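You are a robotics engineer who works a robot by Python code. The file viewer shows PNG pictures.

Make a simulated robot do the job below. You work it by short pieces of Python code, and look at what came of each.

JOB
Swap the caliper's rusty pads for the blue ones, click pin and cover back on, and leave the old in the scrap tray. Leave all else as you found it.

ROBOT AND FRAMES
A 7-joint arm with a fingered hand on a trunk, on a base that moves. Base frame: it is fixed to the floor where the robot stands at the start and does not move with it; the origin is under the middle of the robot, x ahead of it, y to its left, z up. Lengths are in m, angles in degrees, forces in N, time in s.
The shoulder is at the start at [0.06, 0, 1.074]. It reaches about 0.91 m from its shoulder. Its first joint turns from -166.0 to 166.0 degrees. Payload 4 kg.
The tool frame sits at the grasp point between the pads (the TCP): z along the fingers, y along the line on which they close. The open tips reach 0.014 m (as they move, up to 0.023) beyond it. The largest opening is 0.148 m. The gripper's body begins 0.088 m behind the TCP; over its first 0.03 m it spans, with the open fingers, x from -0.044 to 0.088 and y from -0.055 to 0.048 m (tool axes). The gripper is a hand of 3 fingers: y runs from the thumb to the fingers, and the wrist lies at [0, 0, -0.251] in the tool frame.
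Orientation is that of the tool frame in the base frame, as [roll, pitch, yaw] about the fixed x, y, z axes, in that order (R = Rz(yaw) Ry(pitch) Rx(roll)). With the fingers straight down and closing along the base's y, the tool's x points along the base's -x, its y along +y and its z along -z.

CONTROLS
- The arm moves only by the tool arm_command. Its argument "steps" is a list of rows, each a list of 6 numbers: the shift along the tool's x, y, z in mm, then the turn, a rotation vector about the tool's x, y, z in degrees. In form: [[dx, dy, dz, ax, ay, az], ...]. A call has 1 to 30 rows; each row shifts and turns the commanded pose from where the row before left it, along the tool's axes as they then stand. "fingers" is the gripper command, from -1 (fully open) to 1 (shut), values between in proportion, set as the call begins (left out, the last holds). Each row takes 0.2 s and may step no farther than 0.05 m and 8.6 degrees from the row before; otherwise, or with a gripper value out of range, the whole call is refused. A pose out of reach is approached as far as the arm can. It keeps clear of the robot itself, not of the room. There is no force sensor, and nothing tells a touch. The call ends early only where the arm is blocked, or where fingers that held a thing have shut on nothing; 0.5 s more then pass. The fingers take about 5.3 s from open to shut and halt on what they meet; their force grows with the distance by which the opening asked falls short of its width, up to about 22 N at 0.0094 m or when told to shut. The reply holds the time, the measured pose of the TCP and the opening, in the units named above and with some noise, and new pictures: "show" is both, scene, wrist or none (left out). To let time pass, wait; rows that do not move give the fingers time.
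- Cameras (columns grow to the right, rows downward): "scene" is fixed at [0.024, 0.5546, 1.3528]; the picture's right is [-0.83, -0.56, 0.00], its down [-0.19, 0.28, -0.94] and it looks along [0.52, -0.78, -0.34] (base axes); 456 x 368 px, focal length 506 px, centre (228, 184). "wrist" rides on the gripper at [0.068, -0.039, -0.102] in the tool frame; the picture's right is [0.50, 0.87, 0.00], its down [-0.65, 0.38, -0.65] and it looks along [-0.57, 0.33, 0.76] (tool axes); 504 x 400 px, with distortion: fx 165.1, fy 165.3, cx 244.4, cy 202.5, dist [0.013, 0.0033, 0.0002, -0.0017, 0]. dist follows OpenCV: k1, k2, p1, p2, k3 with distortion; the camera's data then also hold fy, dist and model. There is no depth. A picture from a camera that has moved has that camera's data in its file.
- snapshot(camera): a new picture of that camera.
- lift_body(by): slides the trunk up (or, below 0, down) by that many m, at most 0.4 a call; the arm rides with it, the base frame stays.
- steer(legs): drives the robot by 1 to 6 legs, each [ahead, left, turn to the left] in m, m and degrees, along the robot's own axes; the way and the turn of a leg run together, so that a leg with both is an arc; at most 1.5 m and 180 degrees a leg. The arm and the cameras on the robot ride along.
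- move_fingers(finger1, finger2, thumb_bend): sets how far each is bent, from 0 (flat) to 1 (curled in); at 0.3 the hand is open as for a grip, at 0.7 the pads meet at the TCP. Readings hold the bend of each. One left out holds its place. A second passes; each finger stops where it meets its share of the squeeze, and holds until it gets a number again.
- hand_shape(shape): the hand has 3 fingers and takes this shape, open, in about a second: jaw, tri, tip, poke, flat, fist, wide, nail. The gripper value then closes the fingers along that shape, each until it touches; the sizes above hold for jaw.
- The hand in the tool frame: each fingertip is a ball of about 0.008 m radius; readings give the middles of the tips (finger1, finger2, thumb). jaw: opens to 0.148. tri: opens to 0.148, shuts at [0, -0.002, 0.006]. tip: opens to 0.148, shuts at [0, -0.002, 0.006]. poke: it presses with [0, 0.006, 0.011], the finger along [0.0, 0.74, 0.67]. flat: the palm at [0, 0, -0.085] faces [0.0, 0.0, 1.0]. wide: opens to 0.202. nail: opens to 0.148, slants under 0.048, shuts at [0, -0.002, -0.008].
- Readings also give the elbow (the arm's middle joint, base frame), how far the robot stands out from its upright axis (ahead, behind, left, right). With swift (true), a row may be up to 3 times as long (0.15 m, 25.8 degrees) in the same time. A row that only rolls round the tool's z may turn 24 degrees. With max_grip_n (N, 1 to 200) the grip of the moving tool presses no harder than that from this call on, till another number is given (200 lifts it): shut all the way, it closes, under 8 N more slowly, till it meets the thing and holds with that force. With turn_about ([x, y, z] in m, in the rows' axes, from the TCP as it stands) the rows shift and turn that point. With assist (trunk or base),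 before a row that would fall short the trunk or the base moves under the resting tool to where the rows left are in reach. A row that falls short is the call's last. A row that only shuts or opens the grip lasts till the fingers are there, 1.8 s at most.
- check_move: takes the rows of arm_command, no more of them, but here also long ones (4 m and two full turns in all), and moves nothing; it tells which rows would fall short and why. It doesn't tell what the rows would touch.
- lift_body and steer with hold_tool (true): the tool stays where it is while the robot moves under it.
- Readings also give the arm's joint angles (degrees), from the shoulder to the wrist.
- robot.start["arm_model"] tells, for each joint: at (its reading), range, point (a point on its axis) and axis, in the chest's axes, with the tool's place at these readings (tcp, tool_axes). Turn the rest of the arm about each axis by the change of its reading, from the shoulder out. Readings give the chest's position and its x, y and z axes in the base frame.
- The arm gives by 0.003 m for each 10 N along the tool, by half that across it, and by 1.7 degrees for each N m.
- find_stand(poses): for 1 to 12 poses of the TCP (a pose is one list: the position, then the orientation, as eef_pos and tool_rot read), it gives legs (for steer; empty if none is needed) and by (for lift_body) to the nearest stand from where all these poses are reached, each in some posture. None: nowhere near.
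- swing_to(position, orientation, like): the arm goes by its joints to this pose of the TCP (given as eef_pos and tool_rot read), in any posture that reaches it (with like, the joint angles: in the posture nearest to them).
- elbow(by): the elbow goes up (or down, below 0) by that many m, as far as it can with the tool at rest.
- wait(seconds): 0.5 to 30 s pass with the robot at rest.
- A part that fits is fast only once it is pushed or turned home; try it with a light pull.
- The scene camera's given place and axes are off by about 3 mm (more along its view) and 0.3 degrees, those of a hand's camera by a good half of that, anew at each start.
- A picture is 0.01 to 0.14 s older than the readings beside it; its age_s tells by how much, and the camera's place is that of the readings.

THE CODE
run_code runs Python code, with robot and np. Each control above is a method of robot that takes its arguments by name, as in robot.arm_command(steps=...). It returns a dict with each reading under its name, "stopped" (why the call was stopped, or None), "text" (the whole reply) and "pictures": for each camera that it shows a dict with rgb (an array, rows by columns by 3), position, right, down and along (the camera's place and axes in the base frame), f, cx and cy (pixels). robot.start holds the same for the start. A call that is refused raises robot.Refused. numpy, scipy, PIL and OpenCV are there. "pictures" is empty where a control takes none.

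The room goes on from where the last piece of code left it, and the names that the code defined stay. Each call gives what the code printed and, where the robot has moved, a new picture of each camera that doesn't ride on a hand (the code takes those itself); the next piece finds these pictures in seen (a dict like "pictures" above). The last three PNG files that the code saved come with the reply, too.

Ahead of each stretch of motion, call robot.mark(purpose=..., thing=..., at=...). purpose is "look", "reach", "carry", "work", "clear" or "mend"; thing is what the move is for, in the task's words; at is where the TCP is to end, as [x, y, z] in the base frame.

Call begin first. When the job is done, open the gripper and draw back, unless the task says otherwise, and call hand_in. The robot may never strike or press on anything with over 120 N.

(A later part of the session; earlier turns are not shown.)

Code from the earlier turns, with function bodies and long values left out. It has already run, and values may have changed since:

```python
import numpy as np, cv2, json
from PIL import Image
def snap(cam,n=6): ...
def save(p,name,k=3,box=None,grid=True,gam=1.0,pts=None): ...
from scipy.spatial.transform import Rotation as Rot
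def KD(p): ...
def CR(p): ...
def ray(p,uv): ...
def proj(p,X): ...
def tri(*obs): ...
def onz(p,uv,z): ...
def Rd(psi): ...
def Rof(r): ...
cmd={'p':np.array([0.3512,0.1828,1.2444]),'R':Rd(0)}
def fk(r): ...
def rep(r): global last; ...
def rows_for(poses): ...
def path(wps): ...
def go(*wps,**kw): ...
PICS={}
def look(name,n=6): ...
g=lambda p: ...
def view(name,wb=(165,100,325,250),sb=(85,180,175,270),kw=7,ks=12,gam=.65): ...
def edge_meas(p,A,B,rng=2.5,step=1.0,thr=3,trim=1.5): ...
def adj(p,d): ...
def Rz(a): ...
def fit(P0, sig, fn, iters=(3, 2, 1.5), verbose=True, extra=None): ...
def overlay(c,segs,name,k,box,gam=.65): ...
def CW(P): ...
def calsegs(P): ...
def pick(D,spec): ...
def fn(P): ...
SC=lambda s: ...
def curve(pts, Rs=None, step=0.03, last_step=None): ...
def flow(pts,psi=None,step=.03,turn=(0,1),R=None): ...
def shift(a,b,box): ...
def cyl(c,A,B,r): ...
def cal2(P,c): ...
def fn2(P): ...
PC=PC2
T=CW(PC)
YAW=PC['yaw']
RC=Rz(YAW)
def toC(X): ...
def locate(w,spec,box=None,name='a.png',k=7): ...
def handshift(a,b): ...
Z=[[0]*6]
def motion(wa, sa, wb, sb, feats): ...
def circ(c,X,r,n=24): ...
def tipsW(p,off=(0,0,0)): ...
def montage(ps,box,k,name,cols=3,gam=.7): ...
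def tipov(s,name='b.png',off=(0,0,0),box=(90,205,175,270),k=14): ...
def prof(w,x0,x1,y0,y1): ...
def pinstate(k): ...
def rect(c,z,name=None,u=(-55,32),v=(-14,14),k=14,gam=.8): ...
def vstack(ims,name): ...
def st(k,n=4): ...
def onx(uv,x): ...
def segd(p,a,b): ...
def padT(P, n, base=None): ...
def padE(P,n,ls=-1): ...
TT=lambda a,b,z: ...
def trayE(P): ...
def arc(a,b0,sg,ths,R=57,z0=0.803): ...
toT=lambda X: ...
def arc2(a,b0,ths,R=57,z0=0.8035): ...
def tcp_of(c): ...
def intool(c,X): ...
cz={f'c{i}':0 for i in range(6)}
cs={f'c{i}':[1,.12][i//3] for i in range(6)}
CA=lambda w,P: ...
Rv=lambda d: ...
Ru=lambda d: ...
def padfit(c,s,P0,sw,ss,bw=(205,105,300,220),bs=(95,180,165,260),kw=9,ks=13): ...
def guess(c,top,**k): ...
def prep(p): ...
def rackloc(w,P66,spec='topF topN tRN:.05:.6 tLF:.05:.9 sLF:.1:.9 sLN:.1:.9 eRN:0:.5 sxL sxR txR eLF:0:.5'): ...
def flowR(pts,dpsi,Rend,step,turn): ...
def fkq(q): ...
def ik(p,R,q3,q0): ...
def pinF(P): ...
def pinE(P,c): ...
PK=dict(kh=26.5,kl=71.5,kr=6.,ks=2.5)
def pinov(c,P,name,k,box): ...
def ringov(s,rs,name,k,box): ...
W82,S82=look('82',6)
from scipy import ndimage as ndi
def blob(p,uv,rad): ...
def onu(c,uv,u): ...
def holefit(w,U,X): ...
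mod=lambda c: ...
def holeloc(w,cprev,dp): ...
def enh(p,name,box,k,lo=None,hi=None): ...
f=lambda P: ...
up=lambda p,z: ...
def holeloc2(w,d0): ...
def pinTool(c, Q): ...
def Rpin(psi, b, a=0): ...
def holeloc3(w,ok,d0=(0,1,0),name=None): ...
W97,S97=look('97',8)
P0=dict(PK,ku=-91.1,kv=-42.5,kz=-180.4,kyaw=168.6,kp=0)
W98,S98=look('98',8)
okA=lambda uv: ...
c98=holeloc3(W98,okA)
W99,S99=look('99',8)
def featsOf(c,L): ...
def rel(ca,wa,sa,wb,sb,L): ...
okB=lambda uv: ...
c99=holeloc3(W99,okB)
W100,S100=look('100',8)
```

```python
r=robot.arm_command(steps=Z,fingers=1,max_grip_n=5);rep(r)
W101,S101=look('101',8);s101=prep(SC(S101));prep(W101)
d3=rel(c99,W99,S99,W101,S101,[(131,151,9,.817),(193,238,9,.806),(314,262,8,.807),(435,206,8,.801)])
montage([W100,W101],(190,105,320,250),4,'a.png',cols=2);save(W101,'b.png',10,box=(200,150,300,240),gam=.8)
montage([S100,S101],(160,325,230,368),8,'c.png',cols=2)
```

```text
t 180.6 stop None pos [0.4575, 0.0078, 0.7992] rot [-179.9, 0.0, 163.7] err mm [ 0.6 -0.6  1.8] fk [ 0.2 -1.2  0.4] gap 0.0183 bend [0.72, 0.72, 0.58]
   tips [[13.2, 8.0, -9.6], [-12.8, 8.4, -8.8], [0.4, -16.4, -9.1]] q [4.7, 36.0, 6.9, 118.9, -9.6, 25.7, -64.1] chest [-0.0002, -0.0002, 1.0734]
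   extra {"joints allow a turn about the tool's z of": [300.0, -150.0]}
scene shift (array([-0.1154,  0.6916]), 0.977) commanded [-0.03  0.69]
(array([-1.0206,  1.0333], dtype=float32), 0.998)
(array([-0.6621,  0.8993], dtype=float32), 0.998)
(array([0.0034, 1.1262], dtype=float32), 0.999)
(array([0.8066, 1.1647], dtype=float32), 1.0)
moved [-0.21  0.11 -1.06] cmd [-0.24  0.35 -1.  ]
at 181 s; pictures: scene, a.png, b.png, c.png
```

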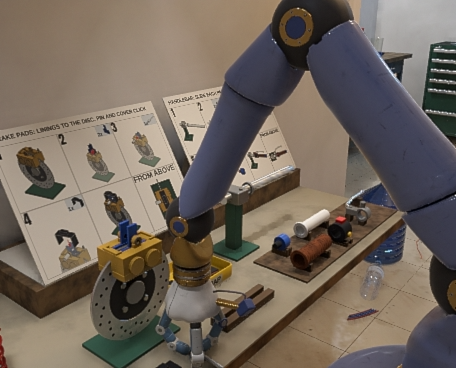

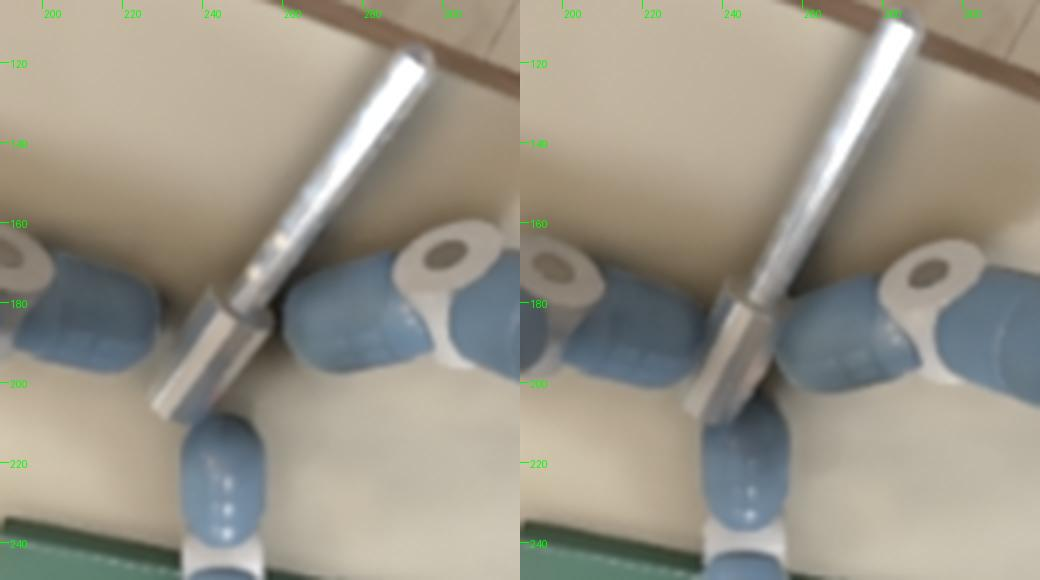

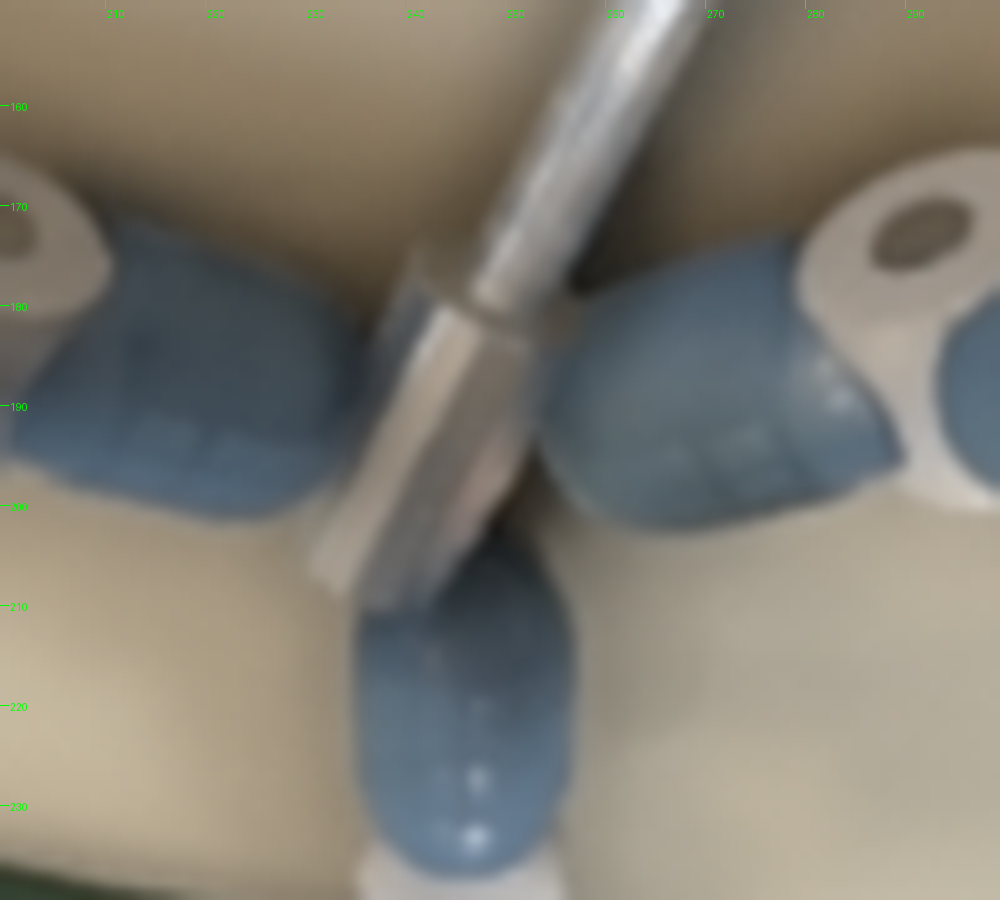

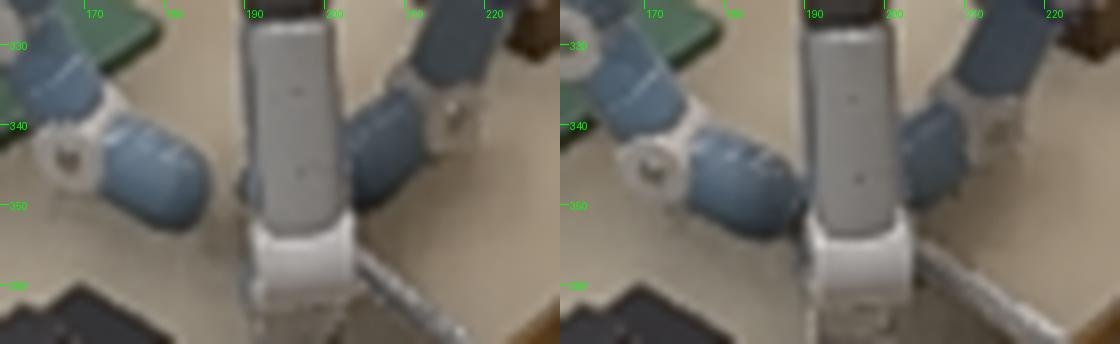

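```python
robot.mark(purpose='carry',thing='pin to the caliper',at=list(map(float,T(-88,-4,4))))
r=go((cmd['p']+[0,0,.014],None,.007))
W102,S102=look('102',8);s102=prep(SC(S102));prep(W102)
montage([W101,W102],(190,100,320,250),4,'a.png',cols=2);save(W102,'b.png',10,box=(200,150,300,240),gam=.8)
montage([S101,S102],(160,320,230,368),8,'c.png',cols=2)
c102=holeloc3(W102,okA)
for b in((276,103,294,122),(236,178,256,205)): print(shift(W101,W102,b))
```

```text
t 181.5 stop None pos [0.4563, 0.0082, 0.8124] rot [-179.9, 0.0, 163.7] err mm [-0.6 -0.2  1. ] fk [ 0.1 -1.   0.1] gap 0.0174 bend [0.72, 0.72, 0.59]
   tips [[13.2, 8.0, -9.6], [-12.8, 8.4, -8.8], [-0.3, -15.9, -9.3]] q [5.2, 33.9, 7.5, 119.2, -9.3, 27.4, -64.4] chest [0.0, -0.0001, 1.0734]
   extra {"joints allow a turn about the tool's z of": [300.0, -150.0]}
[ 1.39  1.14  0.72 -0.01 -0.02  0.02] rms 0.21 tcp [-101.84  -36.64 -175.27]
7 [0.5 0.2 0.1 0.3 0.1 0.3 0.4]
(array([-1.0437, -1.5068], dtype=float32), 0.984)
(array([-0.1454, -0.1643], dtype=float32), 0.803)
at 182 s; pictures: scene, a.png, b.png, c.png
```

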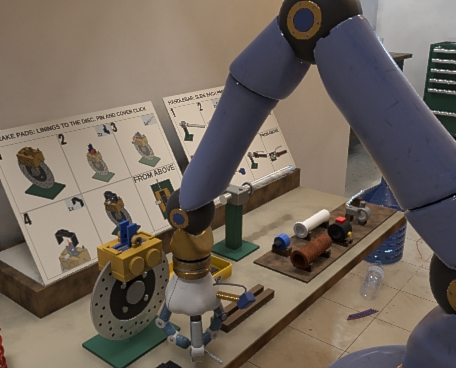

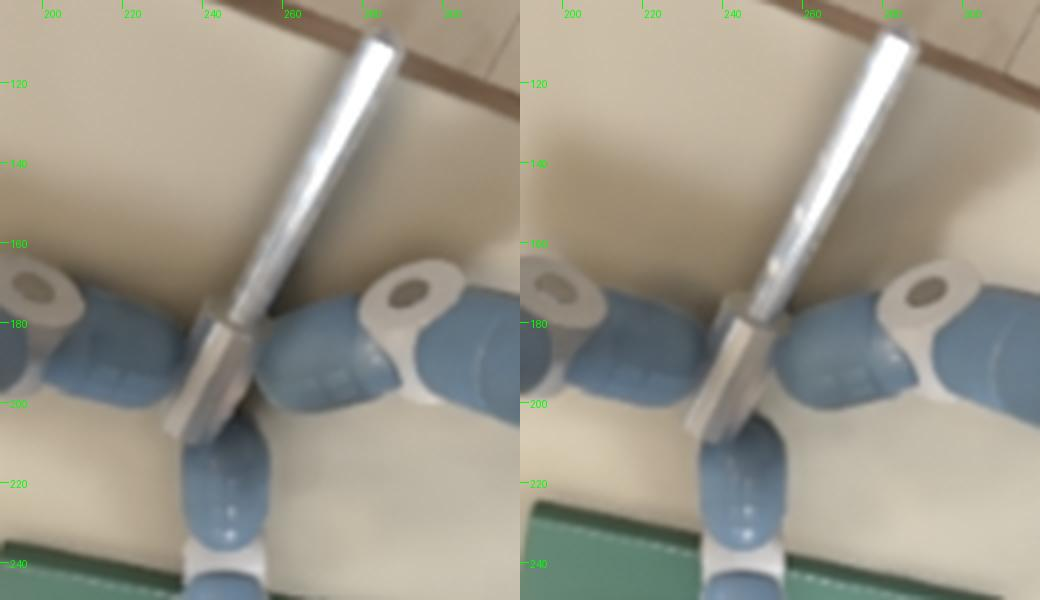

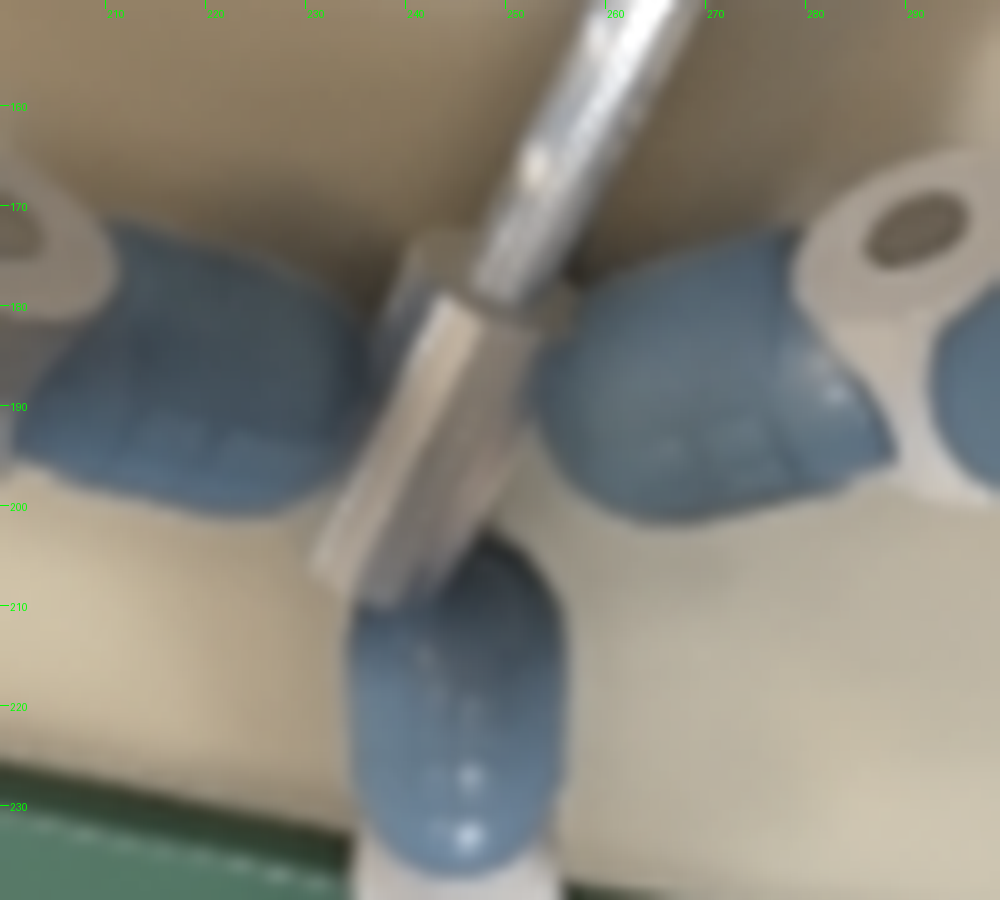

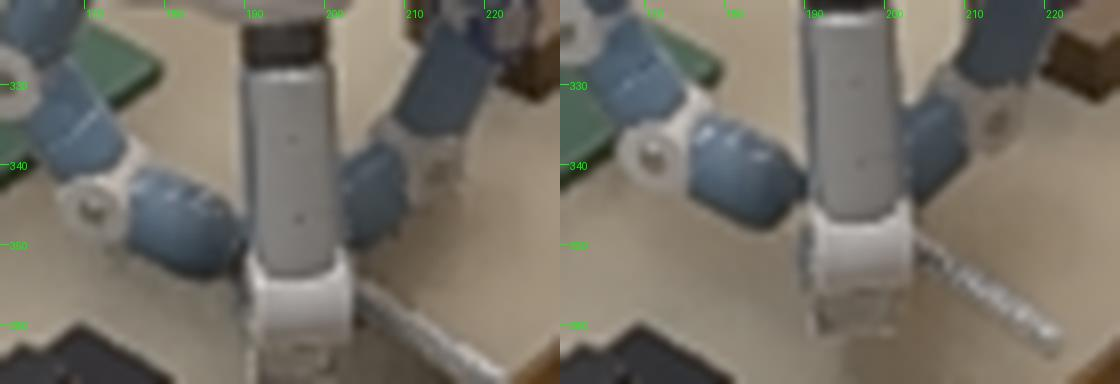

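```python
r=robot.wait(seconds=1.0);rep(r)
W103,S103=look('103',10);s103=prep(SC(S103));prep(W103)
for b in((276,103,294,122),(236,178,256,205),(228,198,246,214)): print(shift(W102,W103,b))
c103=holeloc3(W103,okA)
enh(W103,'a.png',(220,98,305,220),9);enh(S103,'b.png',(185,330,230,368),20);
X,e=tri((c103,(283.6,110.8)),(s103,(220.2,361.5)));print(toC(X),intool(c103,X),e)
```

```text
t 182.5 stop None pos [0.4565, 0.0083, 0.8129] rot [-179.9, 0.0, 163.7] err mm [-0.4 -0.1  1.5] fk [ 0.5 -1.1  0.5] gap 0.0174 bend [0.72, 0.72, 0.59]
   tips [[13.2, 8.0, -9.6], [-12.8, 8.4, -8.8], [-0.3, -15.9, -9.3]] q [5.2, 33.9, 7.5, 119.1, -9.3, 27.5, -64.4] chest [-0.0001, -0.0001, 1.0734]
(array([ 0.0288, -0.0086], dtype=float32), 0.999)
(array([-0.0195,  0.0486], dtype=float32), 0.998)
(array([-0.0091, -0.0246], dtype=float32), 1.0)
[ 1.3   1.07  0.85 -0.01 -0.02  0.01] rms 0.2 tcp [-101.75  -36.56 -174.63]
7 [0.4 0.2 0.1 0.3 0.1 0.4 0.2]
[-162.1682  -34.7853 -169.9487] [59.63 -9.96 -4.56] [array([0.1, 2.1]), array([0.6, 0.2])]
at 183 s; pictures: scene, a.png, b.png
```

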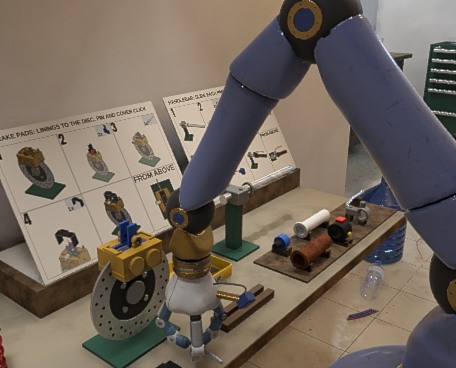

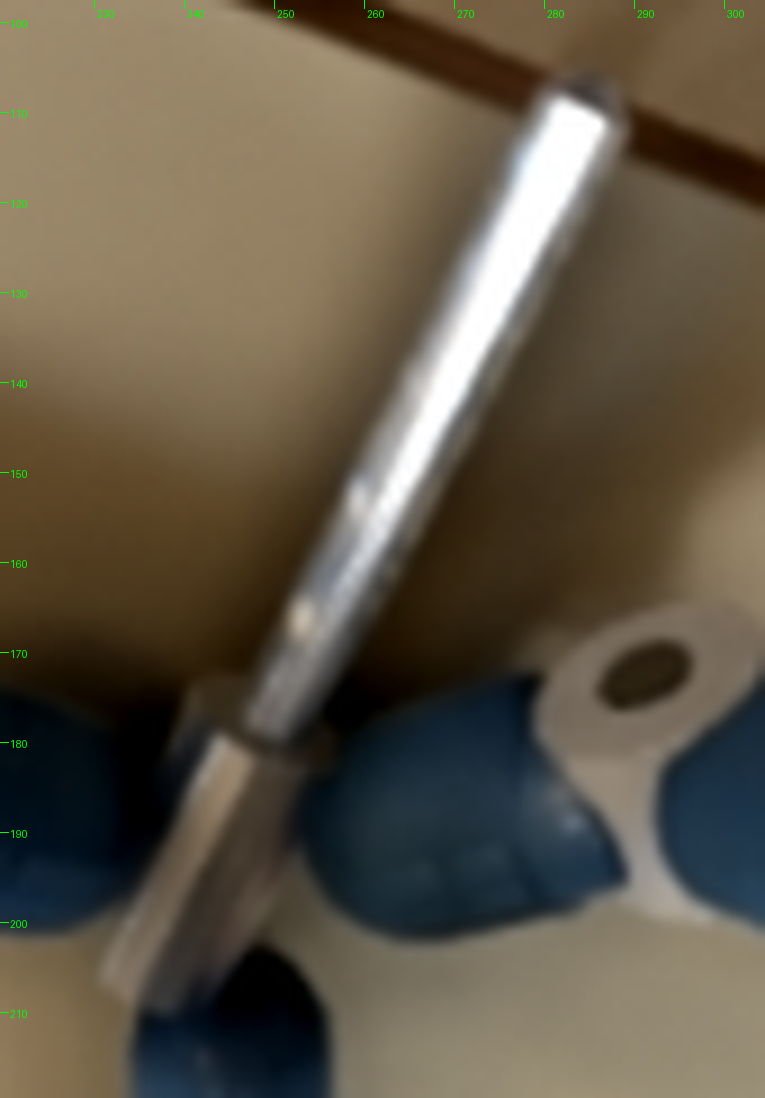

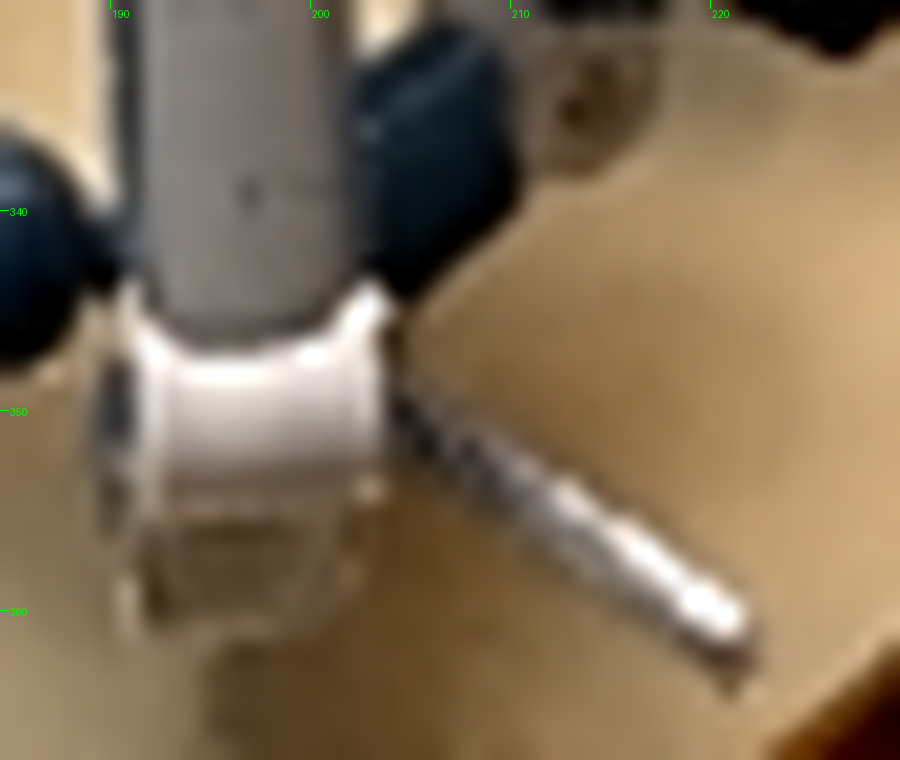

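```python
def ontoolz(c,uv,z):
    o,d=ray(c,uv);a=intool(c,o);b=intool(c,o+d)-a;return a+b*(z-a[2])/b[2]
Nk=ontoolz(c103,(248.7,179),-7.7);Tp=ontoolz(c103,(283.9,109.8),-6.3);print(Nk,Tp,np.linalg.norm(Tp-Nk))
def Rfor(d):
    d=d/np.linalg.norm(d);R0=Rd(-180+YAW);ax=np.cross(d,[1,0,0]);return R0@Rot.from_rotvec(ax/np.linalg.norm(ax)*np.arcsin(np.linalg.norm(ax))).as_matrix()
RP=Rfor(Tp-Nk);print(RC.T@RP@(Tp-Nk))
tgt=T(-39,0.2,12.4)-RP@Tp*1e-3;print(toC(tgt))
dpsi=np.degrees(np.arctan2(RP[1,0],RP[0,0])-np.arctan2(cmd['R'][1,0],cmd['R'][0,0]));print(dpsi)
w=flowR([T(-108,-36,-140),T(-119,-32,-90),T(-121,-20,-35),T(-116,-10,0),tgt],dpsi,RP,.02,(.25,.92))
print(len(w))
r=go(*w)
W104,S104=look('104',12);s104=prep(SC(S104));prep(W104)
save(W104,'c.png',2);save(S104,'b.png',12,box=(115,205,205,285),gam=.8);save(W104,'a.png',7,box=(210,40,350,220),gam=.8);
```

```text
[16.5898 -5.9656 -7.7   ] [ 60.9758 -11.316   -6.3   ] 44.72922264301123
[44.7292 -0.     -0.    ]
[-100.6643   -3.7528    4.1733]
-175.673402181014
25
t 188.0 stop None pos [0.4591, 0.0393, 0.9934] rot [-179.9, -1.9, -12.4] err mm [-2.9 -1.   1.4] fk [-2.3 -1.1  1.2] gap 0.0168 bend [0.72, 0.72, 0.59]
   tips [[13.1, 7.0, -8.4], [-12.8, 8.4, -8.8], [-0.1, -16.3, -8.3]] q [-28.5, 13.2, -25.6, 112.1, 6.5, 54.3, 102.2] chest [-0.0003, -0.0003, 1.0734]
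   extra {"joints allow a turn about the tool's z of": [120.0, -280.0]}
at 188 s; pictures: scene, c.png, b.png, a.png
```

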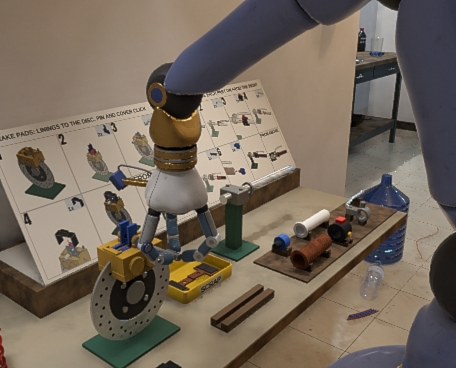

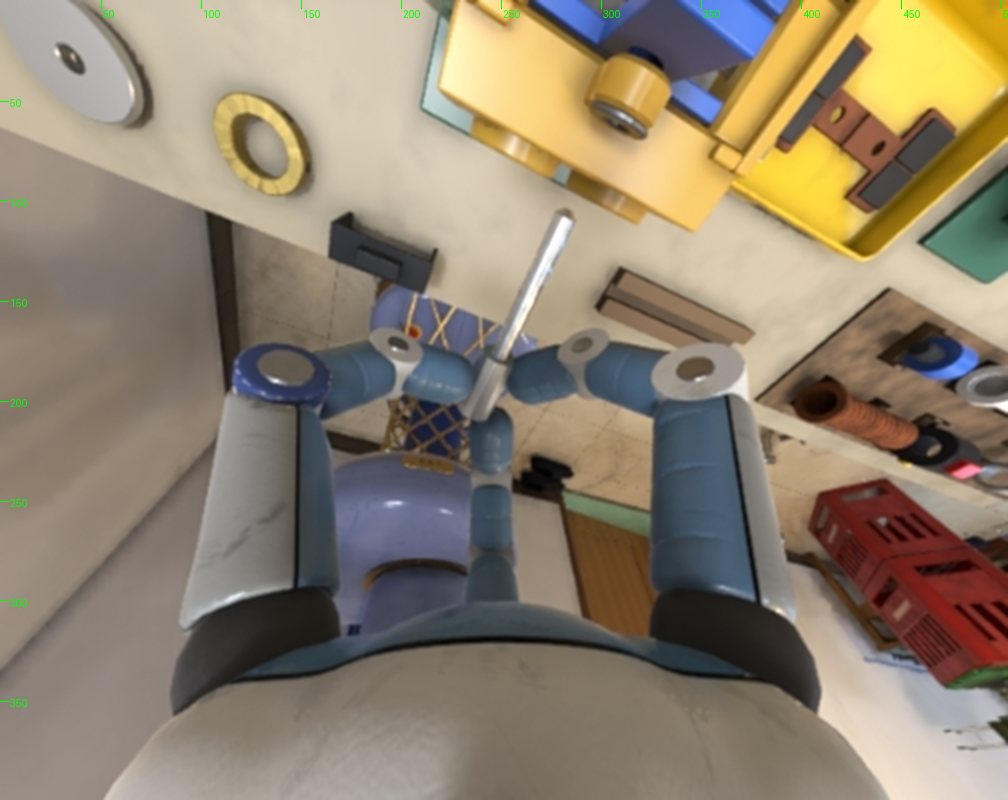

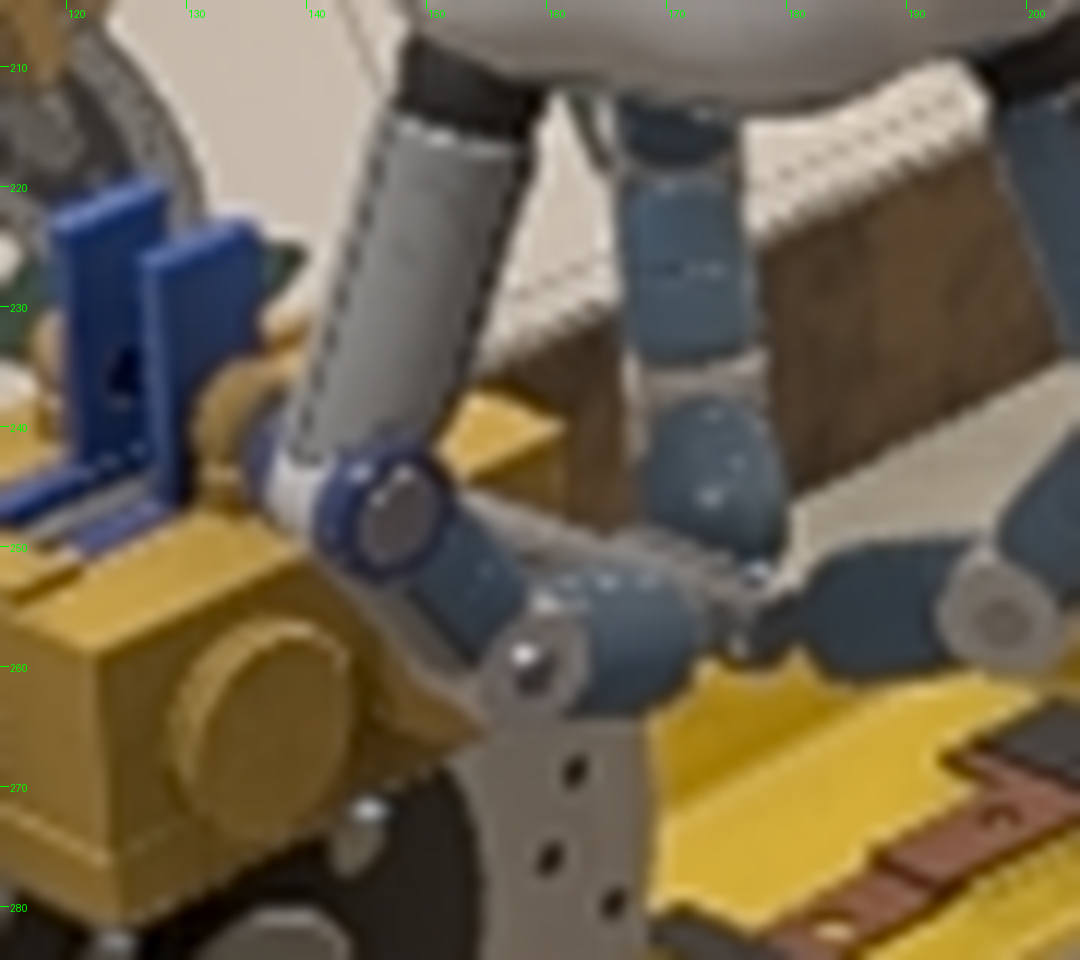

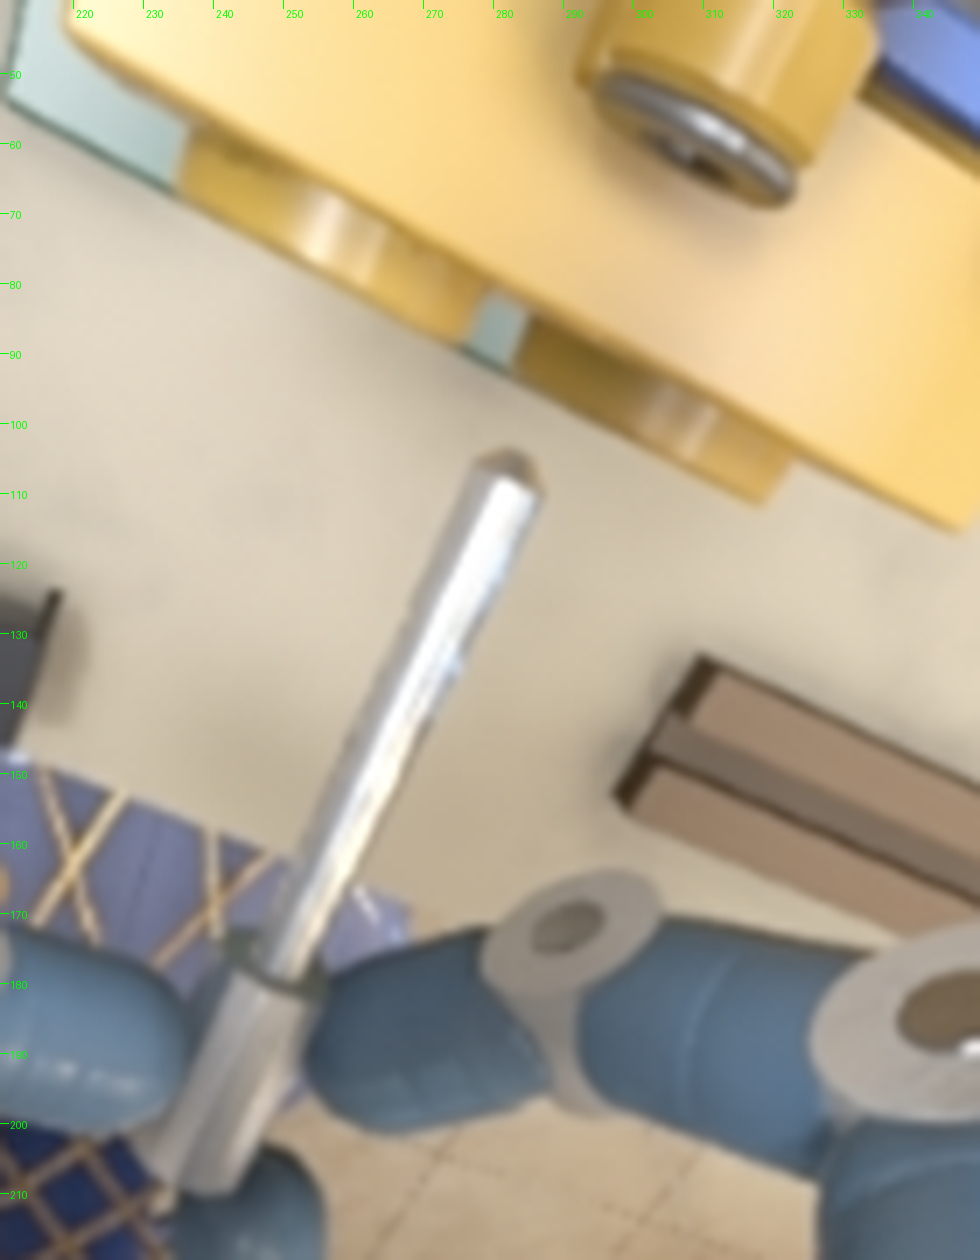

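```python
c104=locate(W104,'bN:.03:.12 bN:.85:.97 bL:0:.3 bR:0:.25 wN:.7:.9 gN:0:.15 gL:0:.3 nN',box=(195,0,400,130),k=5,name='c.png')
def ring(u,r_,v=0.2,z=12.4,n=24):
    Q=[T(u,v+r_*np.cos(t),z+r_*np.sin(t)) for t in np.linspace(0,2*np.pi,n+1)];return list(zip(Q[:-1],Q[1:]))
def pinPose(c,N,Tq):
    p,R=tcp_of(c);a=toC(p+R@N*1e-3);b=toC(p+R@Tq*1e-3);d=(b-a)/np.linalg.norm(b-a);o=a-26*d
    return dict(PK,kl=70.7,ku=o[0],kv=o[1],kz=o[2],kyaw=np.degrees(np.arctan2(d[1],d[0])),kp=np.degrees(np.arcsin(d[2])))
Nk=ontoolz(c104,(248.2,178.3),-7.7);Tp=ontoolz(c104,(282,108.3),-6.3);P0=pinPose(c104,Nk,Tp);print(Nk,Tp,P0,toC(pinF(P0)(70.7)))
overlay(c104,ring(-21.7,6)+ring(-21.7,2.8)+ring(-19.7,7.8)+ring(-13,7.8)+[(T(-90,.2,12.4),T(-10,.2,12.4))]+list(pinE(P0,c104).values()),'a.png',6,(220,10,350,215))
qs=enh(S104,'b.png',(140,232,190,268),20);pinov(dict(s104,rgb=qs['rgb']),P0,'b.png',20,(140,232,190,268))
```

```text
c0=0.34(0.09) c1=-1.14(0.12) c2=-2.35(0.11) c3=0.49(0.05) c4=0.43(0.04) c5=-0.08(0.06)
rms px [0.12]
tcp in caliper [-103.13   -4.84    3.33] cmd [-100.66   -3.75    4.17] rot err [ 0.49  0.31 -0.41]
[16.8968 -6.5376 -7.7   ] [ 61.0242 -12.5952  -6.3   ] {'kh': 26, 'kl': 70.7, 'kr': 6.0, 'ks': 2.5, 'ku': np.float64(-111.73654754047236), 'kv': np.float64(-0.7887345109922951), 'kz': np.float64(11.658687882345488), 'kyaw': np.float64(0.5293108802932343), 'kp': np.float64(-0.3559733186797115)} [-41.0409  -0.1356  11.2194]
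at 188 s; pictures: c.png, a.png, b.png
```

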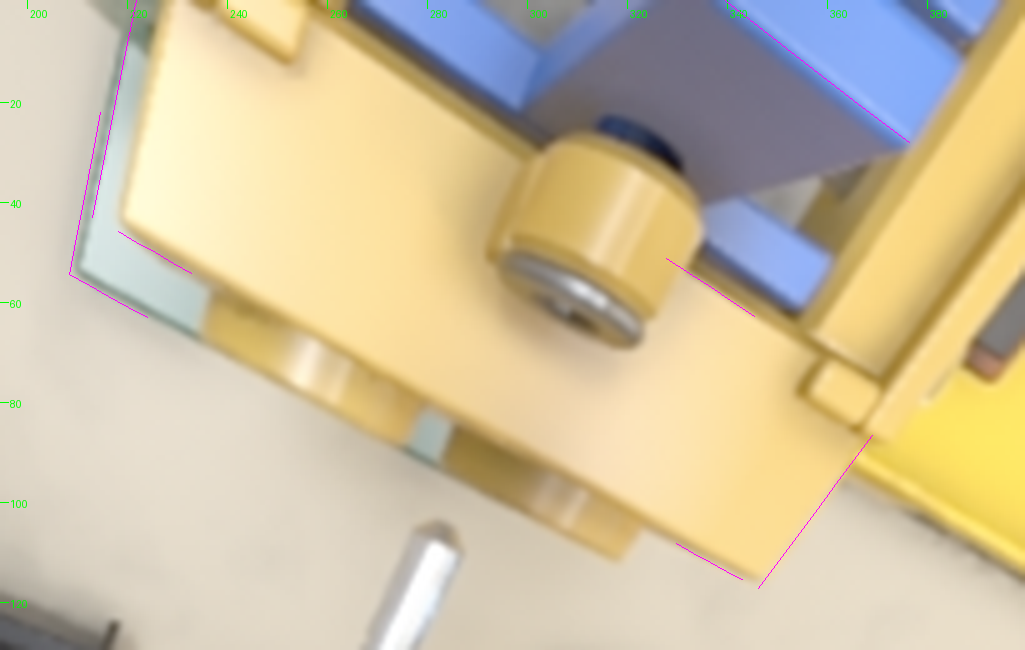

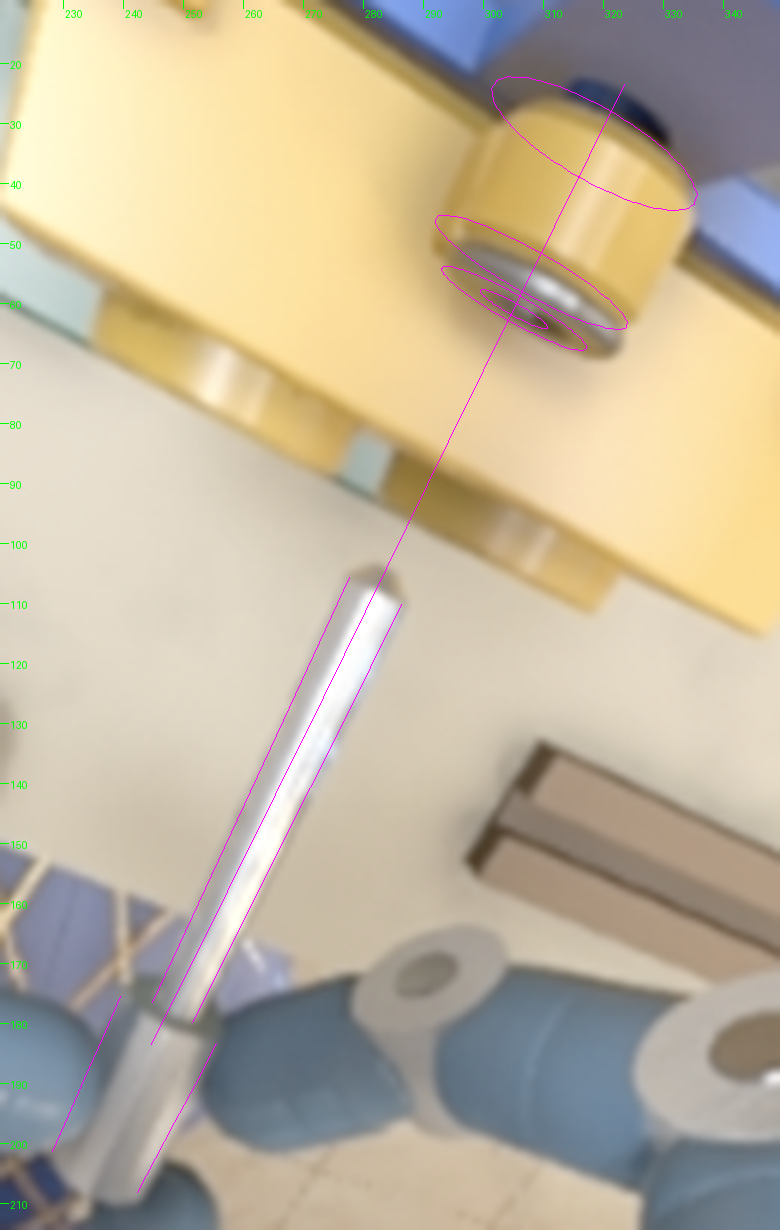

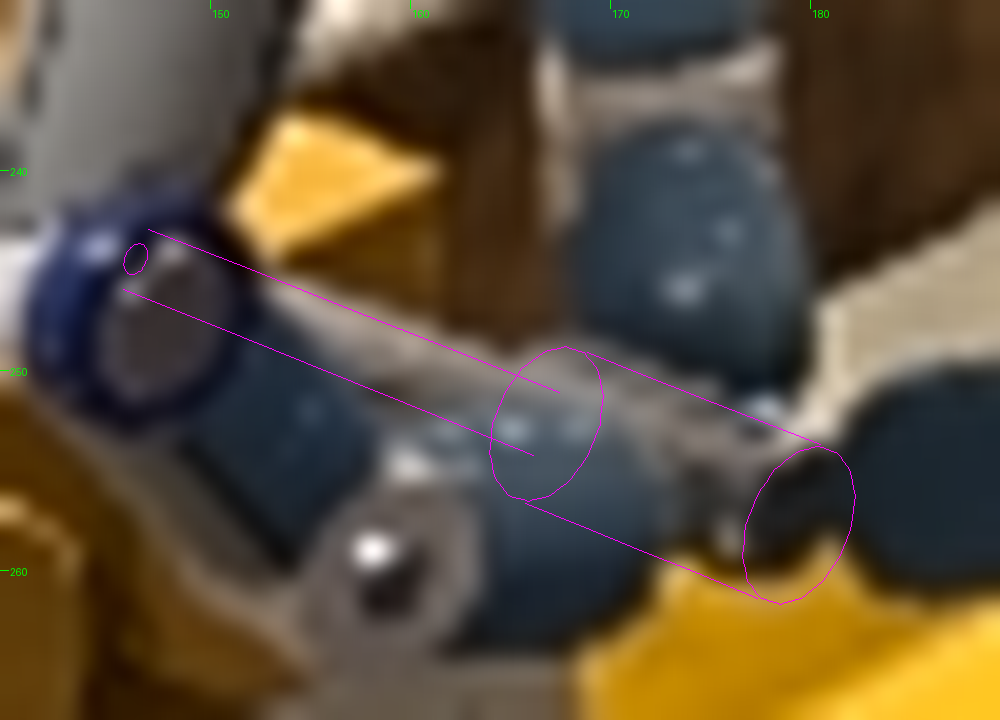

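```python
def locate2(w,spec,d0=(0,0,0),box=None,name='c.png',k=5,its=(5,3,2,1.5)):
    P0=dict(PC,bias=0,**dict(cz,c0=d0[0],c1=d0[1],c2=d0[2]))
    def f(P):
        c=CA(w,P);Q=dict(P,bu=P['bu']+P['bias'],bv=P['bv']+P['bias']);return [(c,pick(cal2(Q,c),spec))]
    P=fit(P0,dict(cs,bias=.3),f,iters=its);c,sg=f(P)[0];p,R=tcp_of(c)
    print('tcp',toC(p).round(2),'cmd',toC(w['cmd']['p']).round(2),'rot err',np.degrees(Rot.from_matrix(R@w['cmd']['R'].T).as_rotvec()).round(2))
    if box: overlay(c,sg,name,k,box)
    return c
c104=locate2(W104,'bN:.03:.12 bN:.85:.97 bL:0.02:.3 bR:0.02:.25 wN:.7:.9 wN:.05:.3 wR:0:.4 gN:0:.15 gL:0:.3',box=(195,0,400,130))
Nk=ontoolz(c104,(248.2,178.3),-7.7);Tp=ontoolz(c104,(282,108.3),-6.3);P0=pinPose(c104,Nk,Tp);print(toC(pinF(P0)(26)),toC(pinF(P0)(70.7)))
overlay(c104,ring(-21.2,6.3)+ring(-21.2,2.8)+ring(-19.7,7.4)+ring(-13.5,7.4)+[(T(-40,.2,12.4),T(-10,.2,12.4))],'a.png',16,(282,15,342,78))
pinov(dict(s104,rgb=qs['rgb']),P0,'b.png',20,(140,232,190,268))
```

```text
c0=-0.91(0.14) c1=-1.23(0.17) c2=1.16(0.23) c3=0.83(0.06) c4=0.15(0.05) c5=-0.10(0.06) bias=0.99(0.08)
rms px [0.22]
tcp [-103.92   -4.37    6.36] cmd [-100.66   -3.75    4.17] rot err [ 0.83  0.03 -0.43]
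[-86.5624  -0.1356  14.6237] [-41.8642   0.2663  14.5441]
at 188 s; pictures: c.png, a.png, b.png
```

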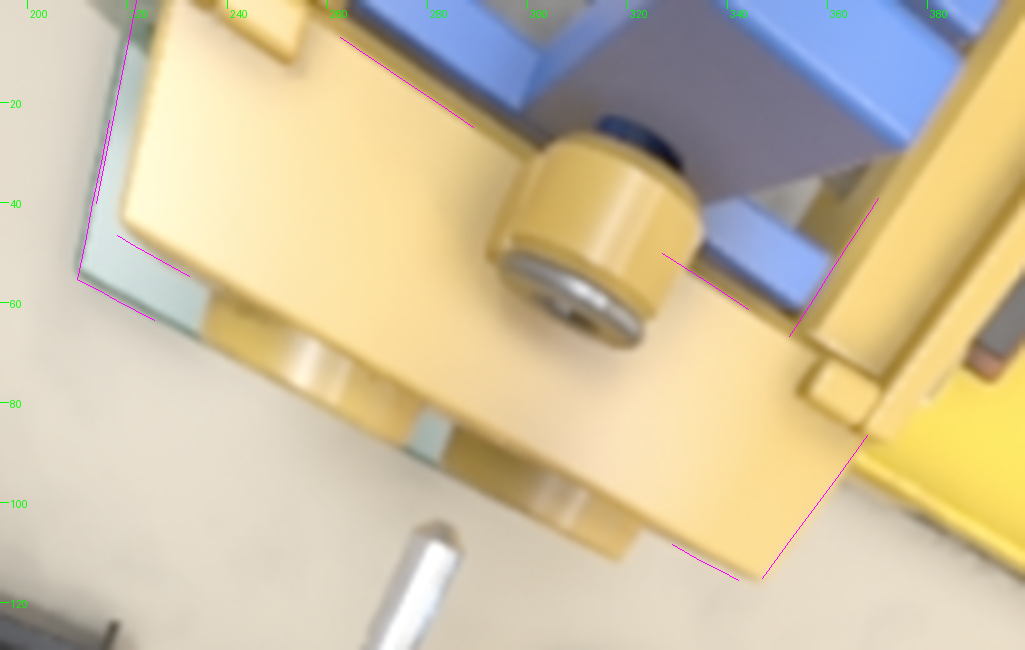

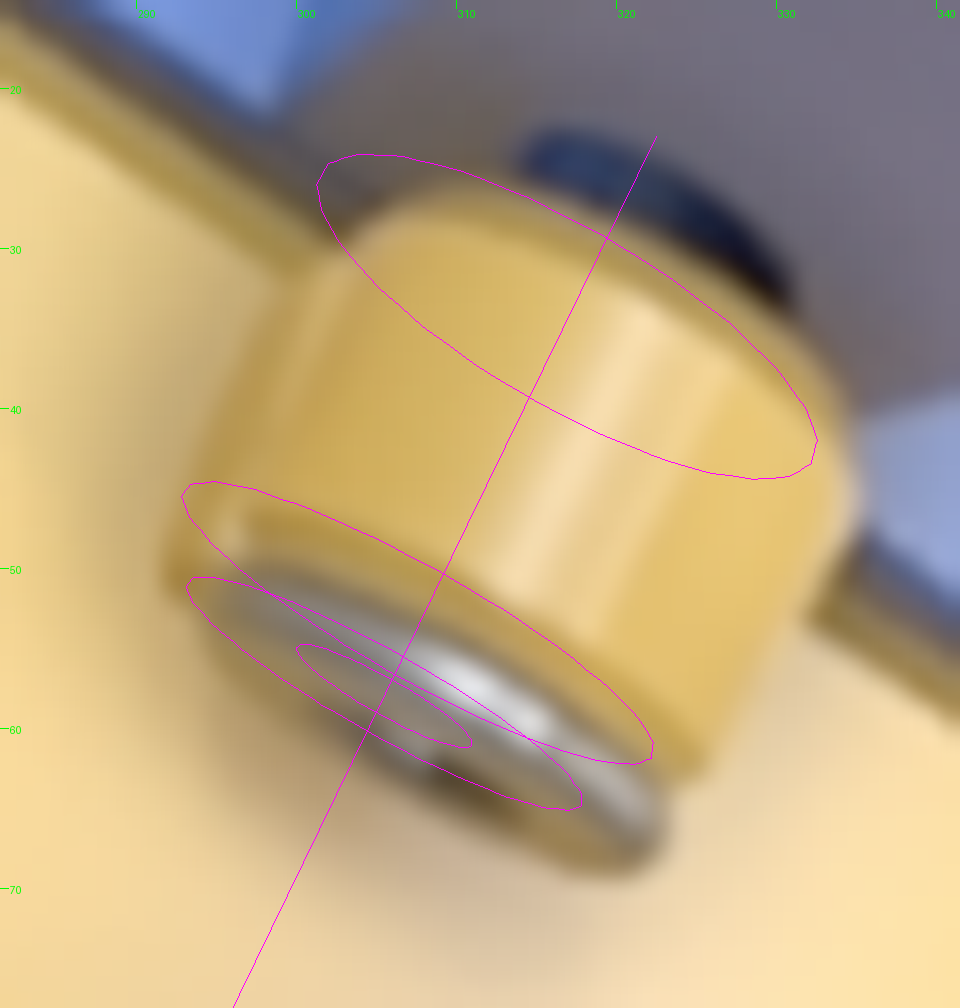

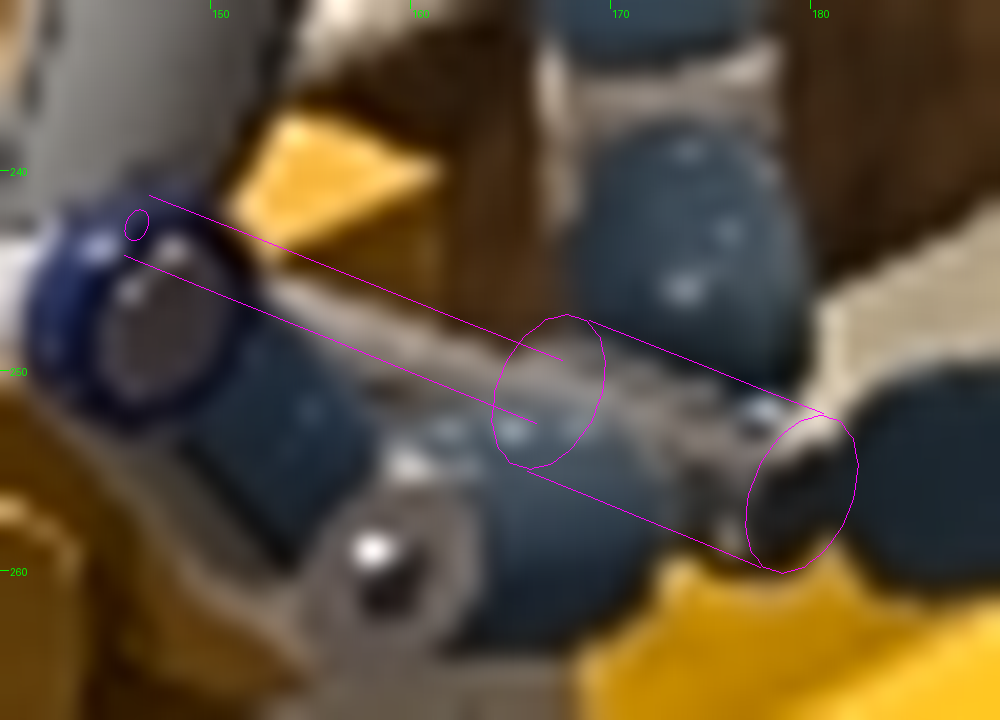

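```python
qw=enh(W104,'a.png',(282,35,335,78),20)
# scene profiles across the bore line
def prof(s,u0,u1,zs=np.arange(2,23,.5)):
    c=SC(s);G=np.asarray(s['rgb'],float);o=[]
    for z in zs:
        uv=proj(c,[T(u,.2,z) for u in np.linspace(u0,u1,12)]);o.append([ndi.map_coordinates(G[...,k],[uv[:,1],uv[:,0]],order=3).mean() for k in range(3)])
    return np.array(o)
def strip(s,us=(-118,-10),zs=(0,25),k=9):
    c=SC(s);u=np.arange(us[0],us[1],1/k);z=np.arange(zs[1],zs[0],-1/k);UU,ZZ=np.meshgrid(u,z)
    X=T(0,0,0)+(np.c_[UU.ravel(),np.full(UU.size,.2),ZZ.ravel()]*1e-3)@RC.T;uv=proj(c,X).astype(np.float32)
    im=cv2.remap(np.asarray(s['rgb'],np.float32),uv[:,0].reshape(UU.shape),uv[:,1].reshape(UU.shape),cv2.INTER_CUBIC);im=(np.clip(im/200,0,1)**.8*255).astype(np.uint8)
    for zz,col in((12.4,(255,0,255)),(12.4+2.5*1.2,(0,255,0)),(12.4-2.5*1.2,(0,255,0)),(12.4+6*1.2,(0,255,255)),(12.4-6*1.2,(0,255,255))): im[int((zs[1]-zz)*k),::4]=col
    return im
print(list(PICS)[:12])
Image.fromarray(np.vstack([strip(s) for s in (PICS['12'][1] if '12' in PICS else PICS[list(PICS)[0]][1],PICS['47'][1],PICS['48'][1],S82,S104)])).save('b.png')
v=toC(s104['position'])-np.array([-50,0,12.4]);print(np.degrees(np.arctan2(v[2],v[1])))
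```

```text
['0', '1', '2', '3', '4', '5', '6', '7', '8', '9', '10', '11']
36.88332830605162
at 188 s; pictures: a.png, b.png
```

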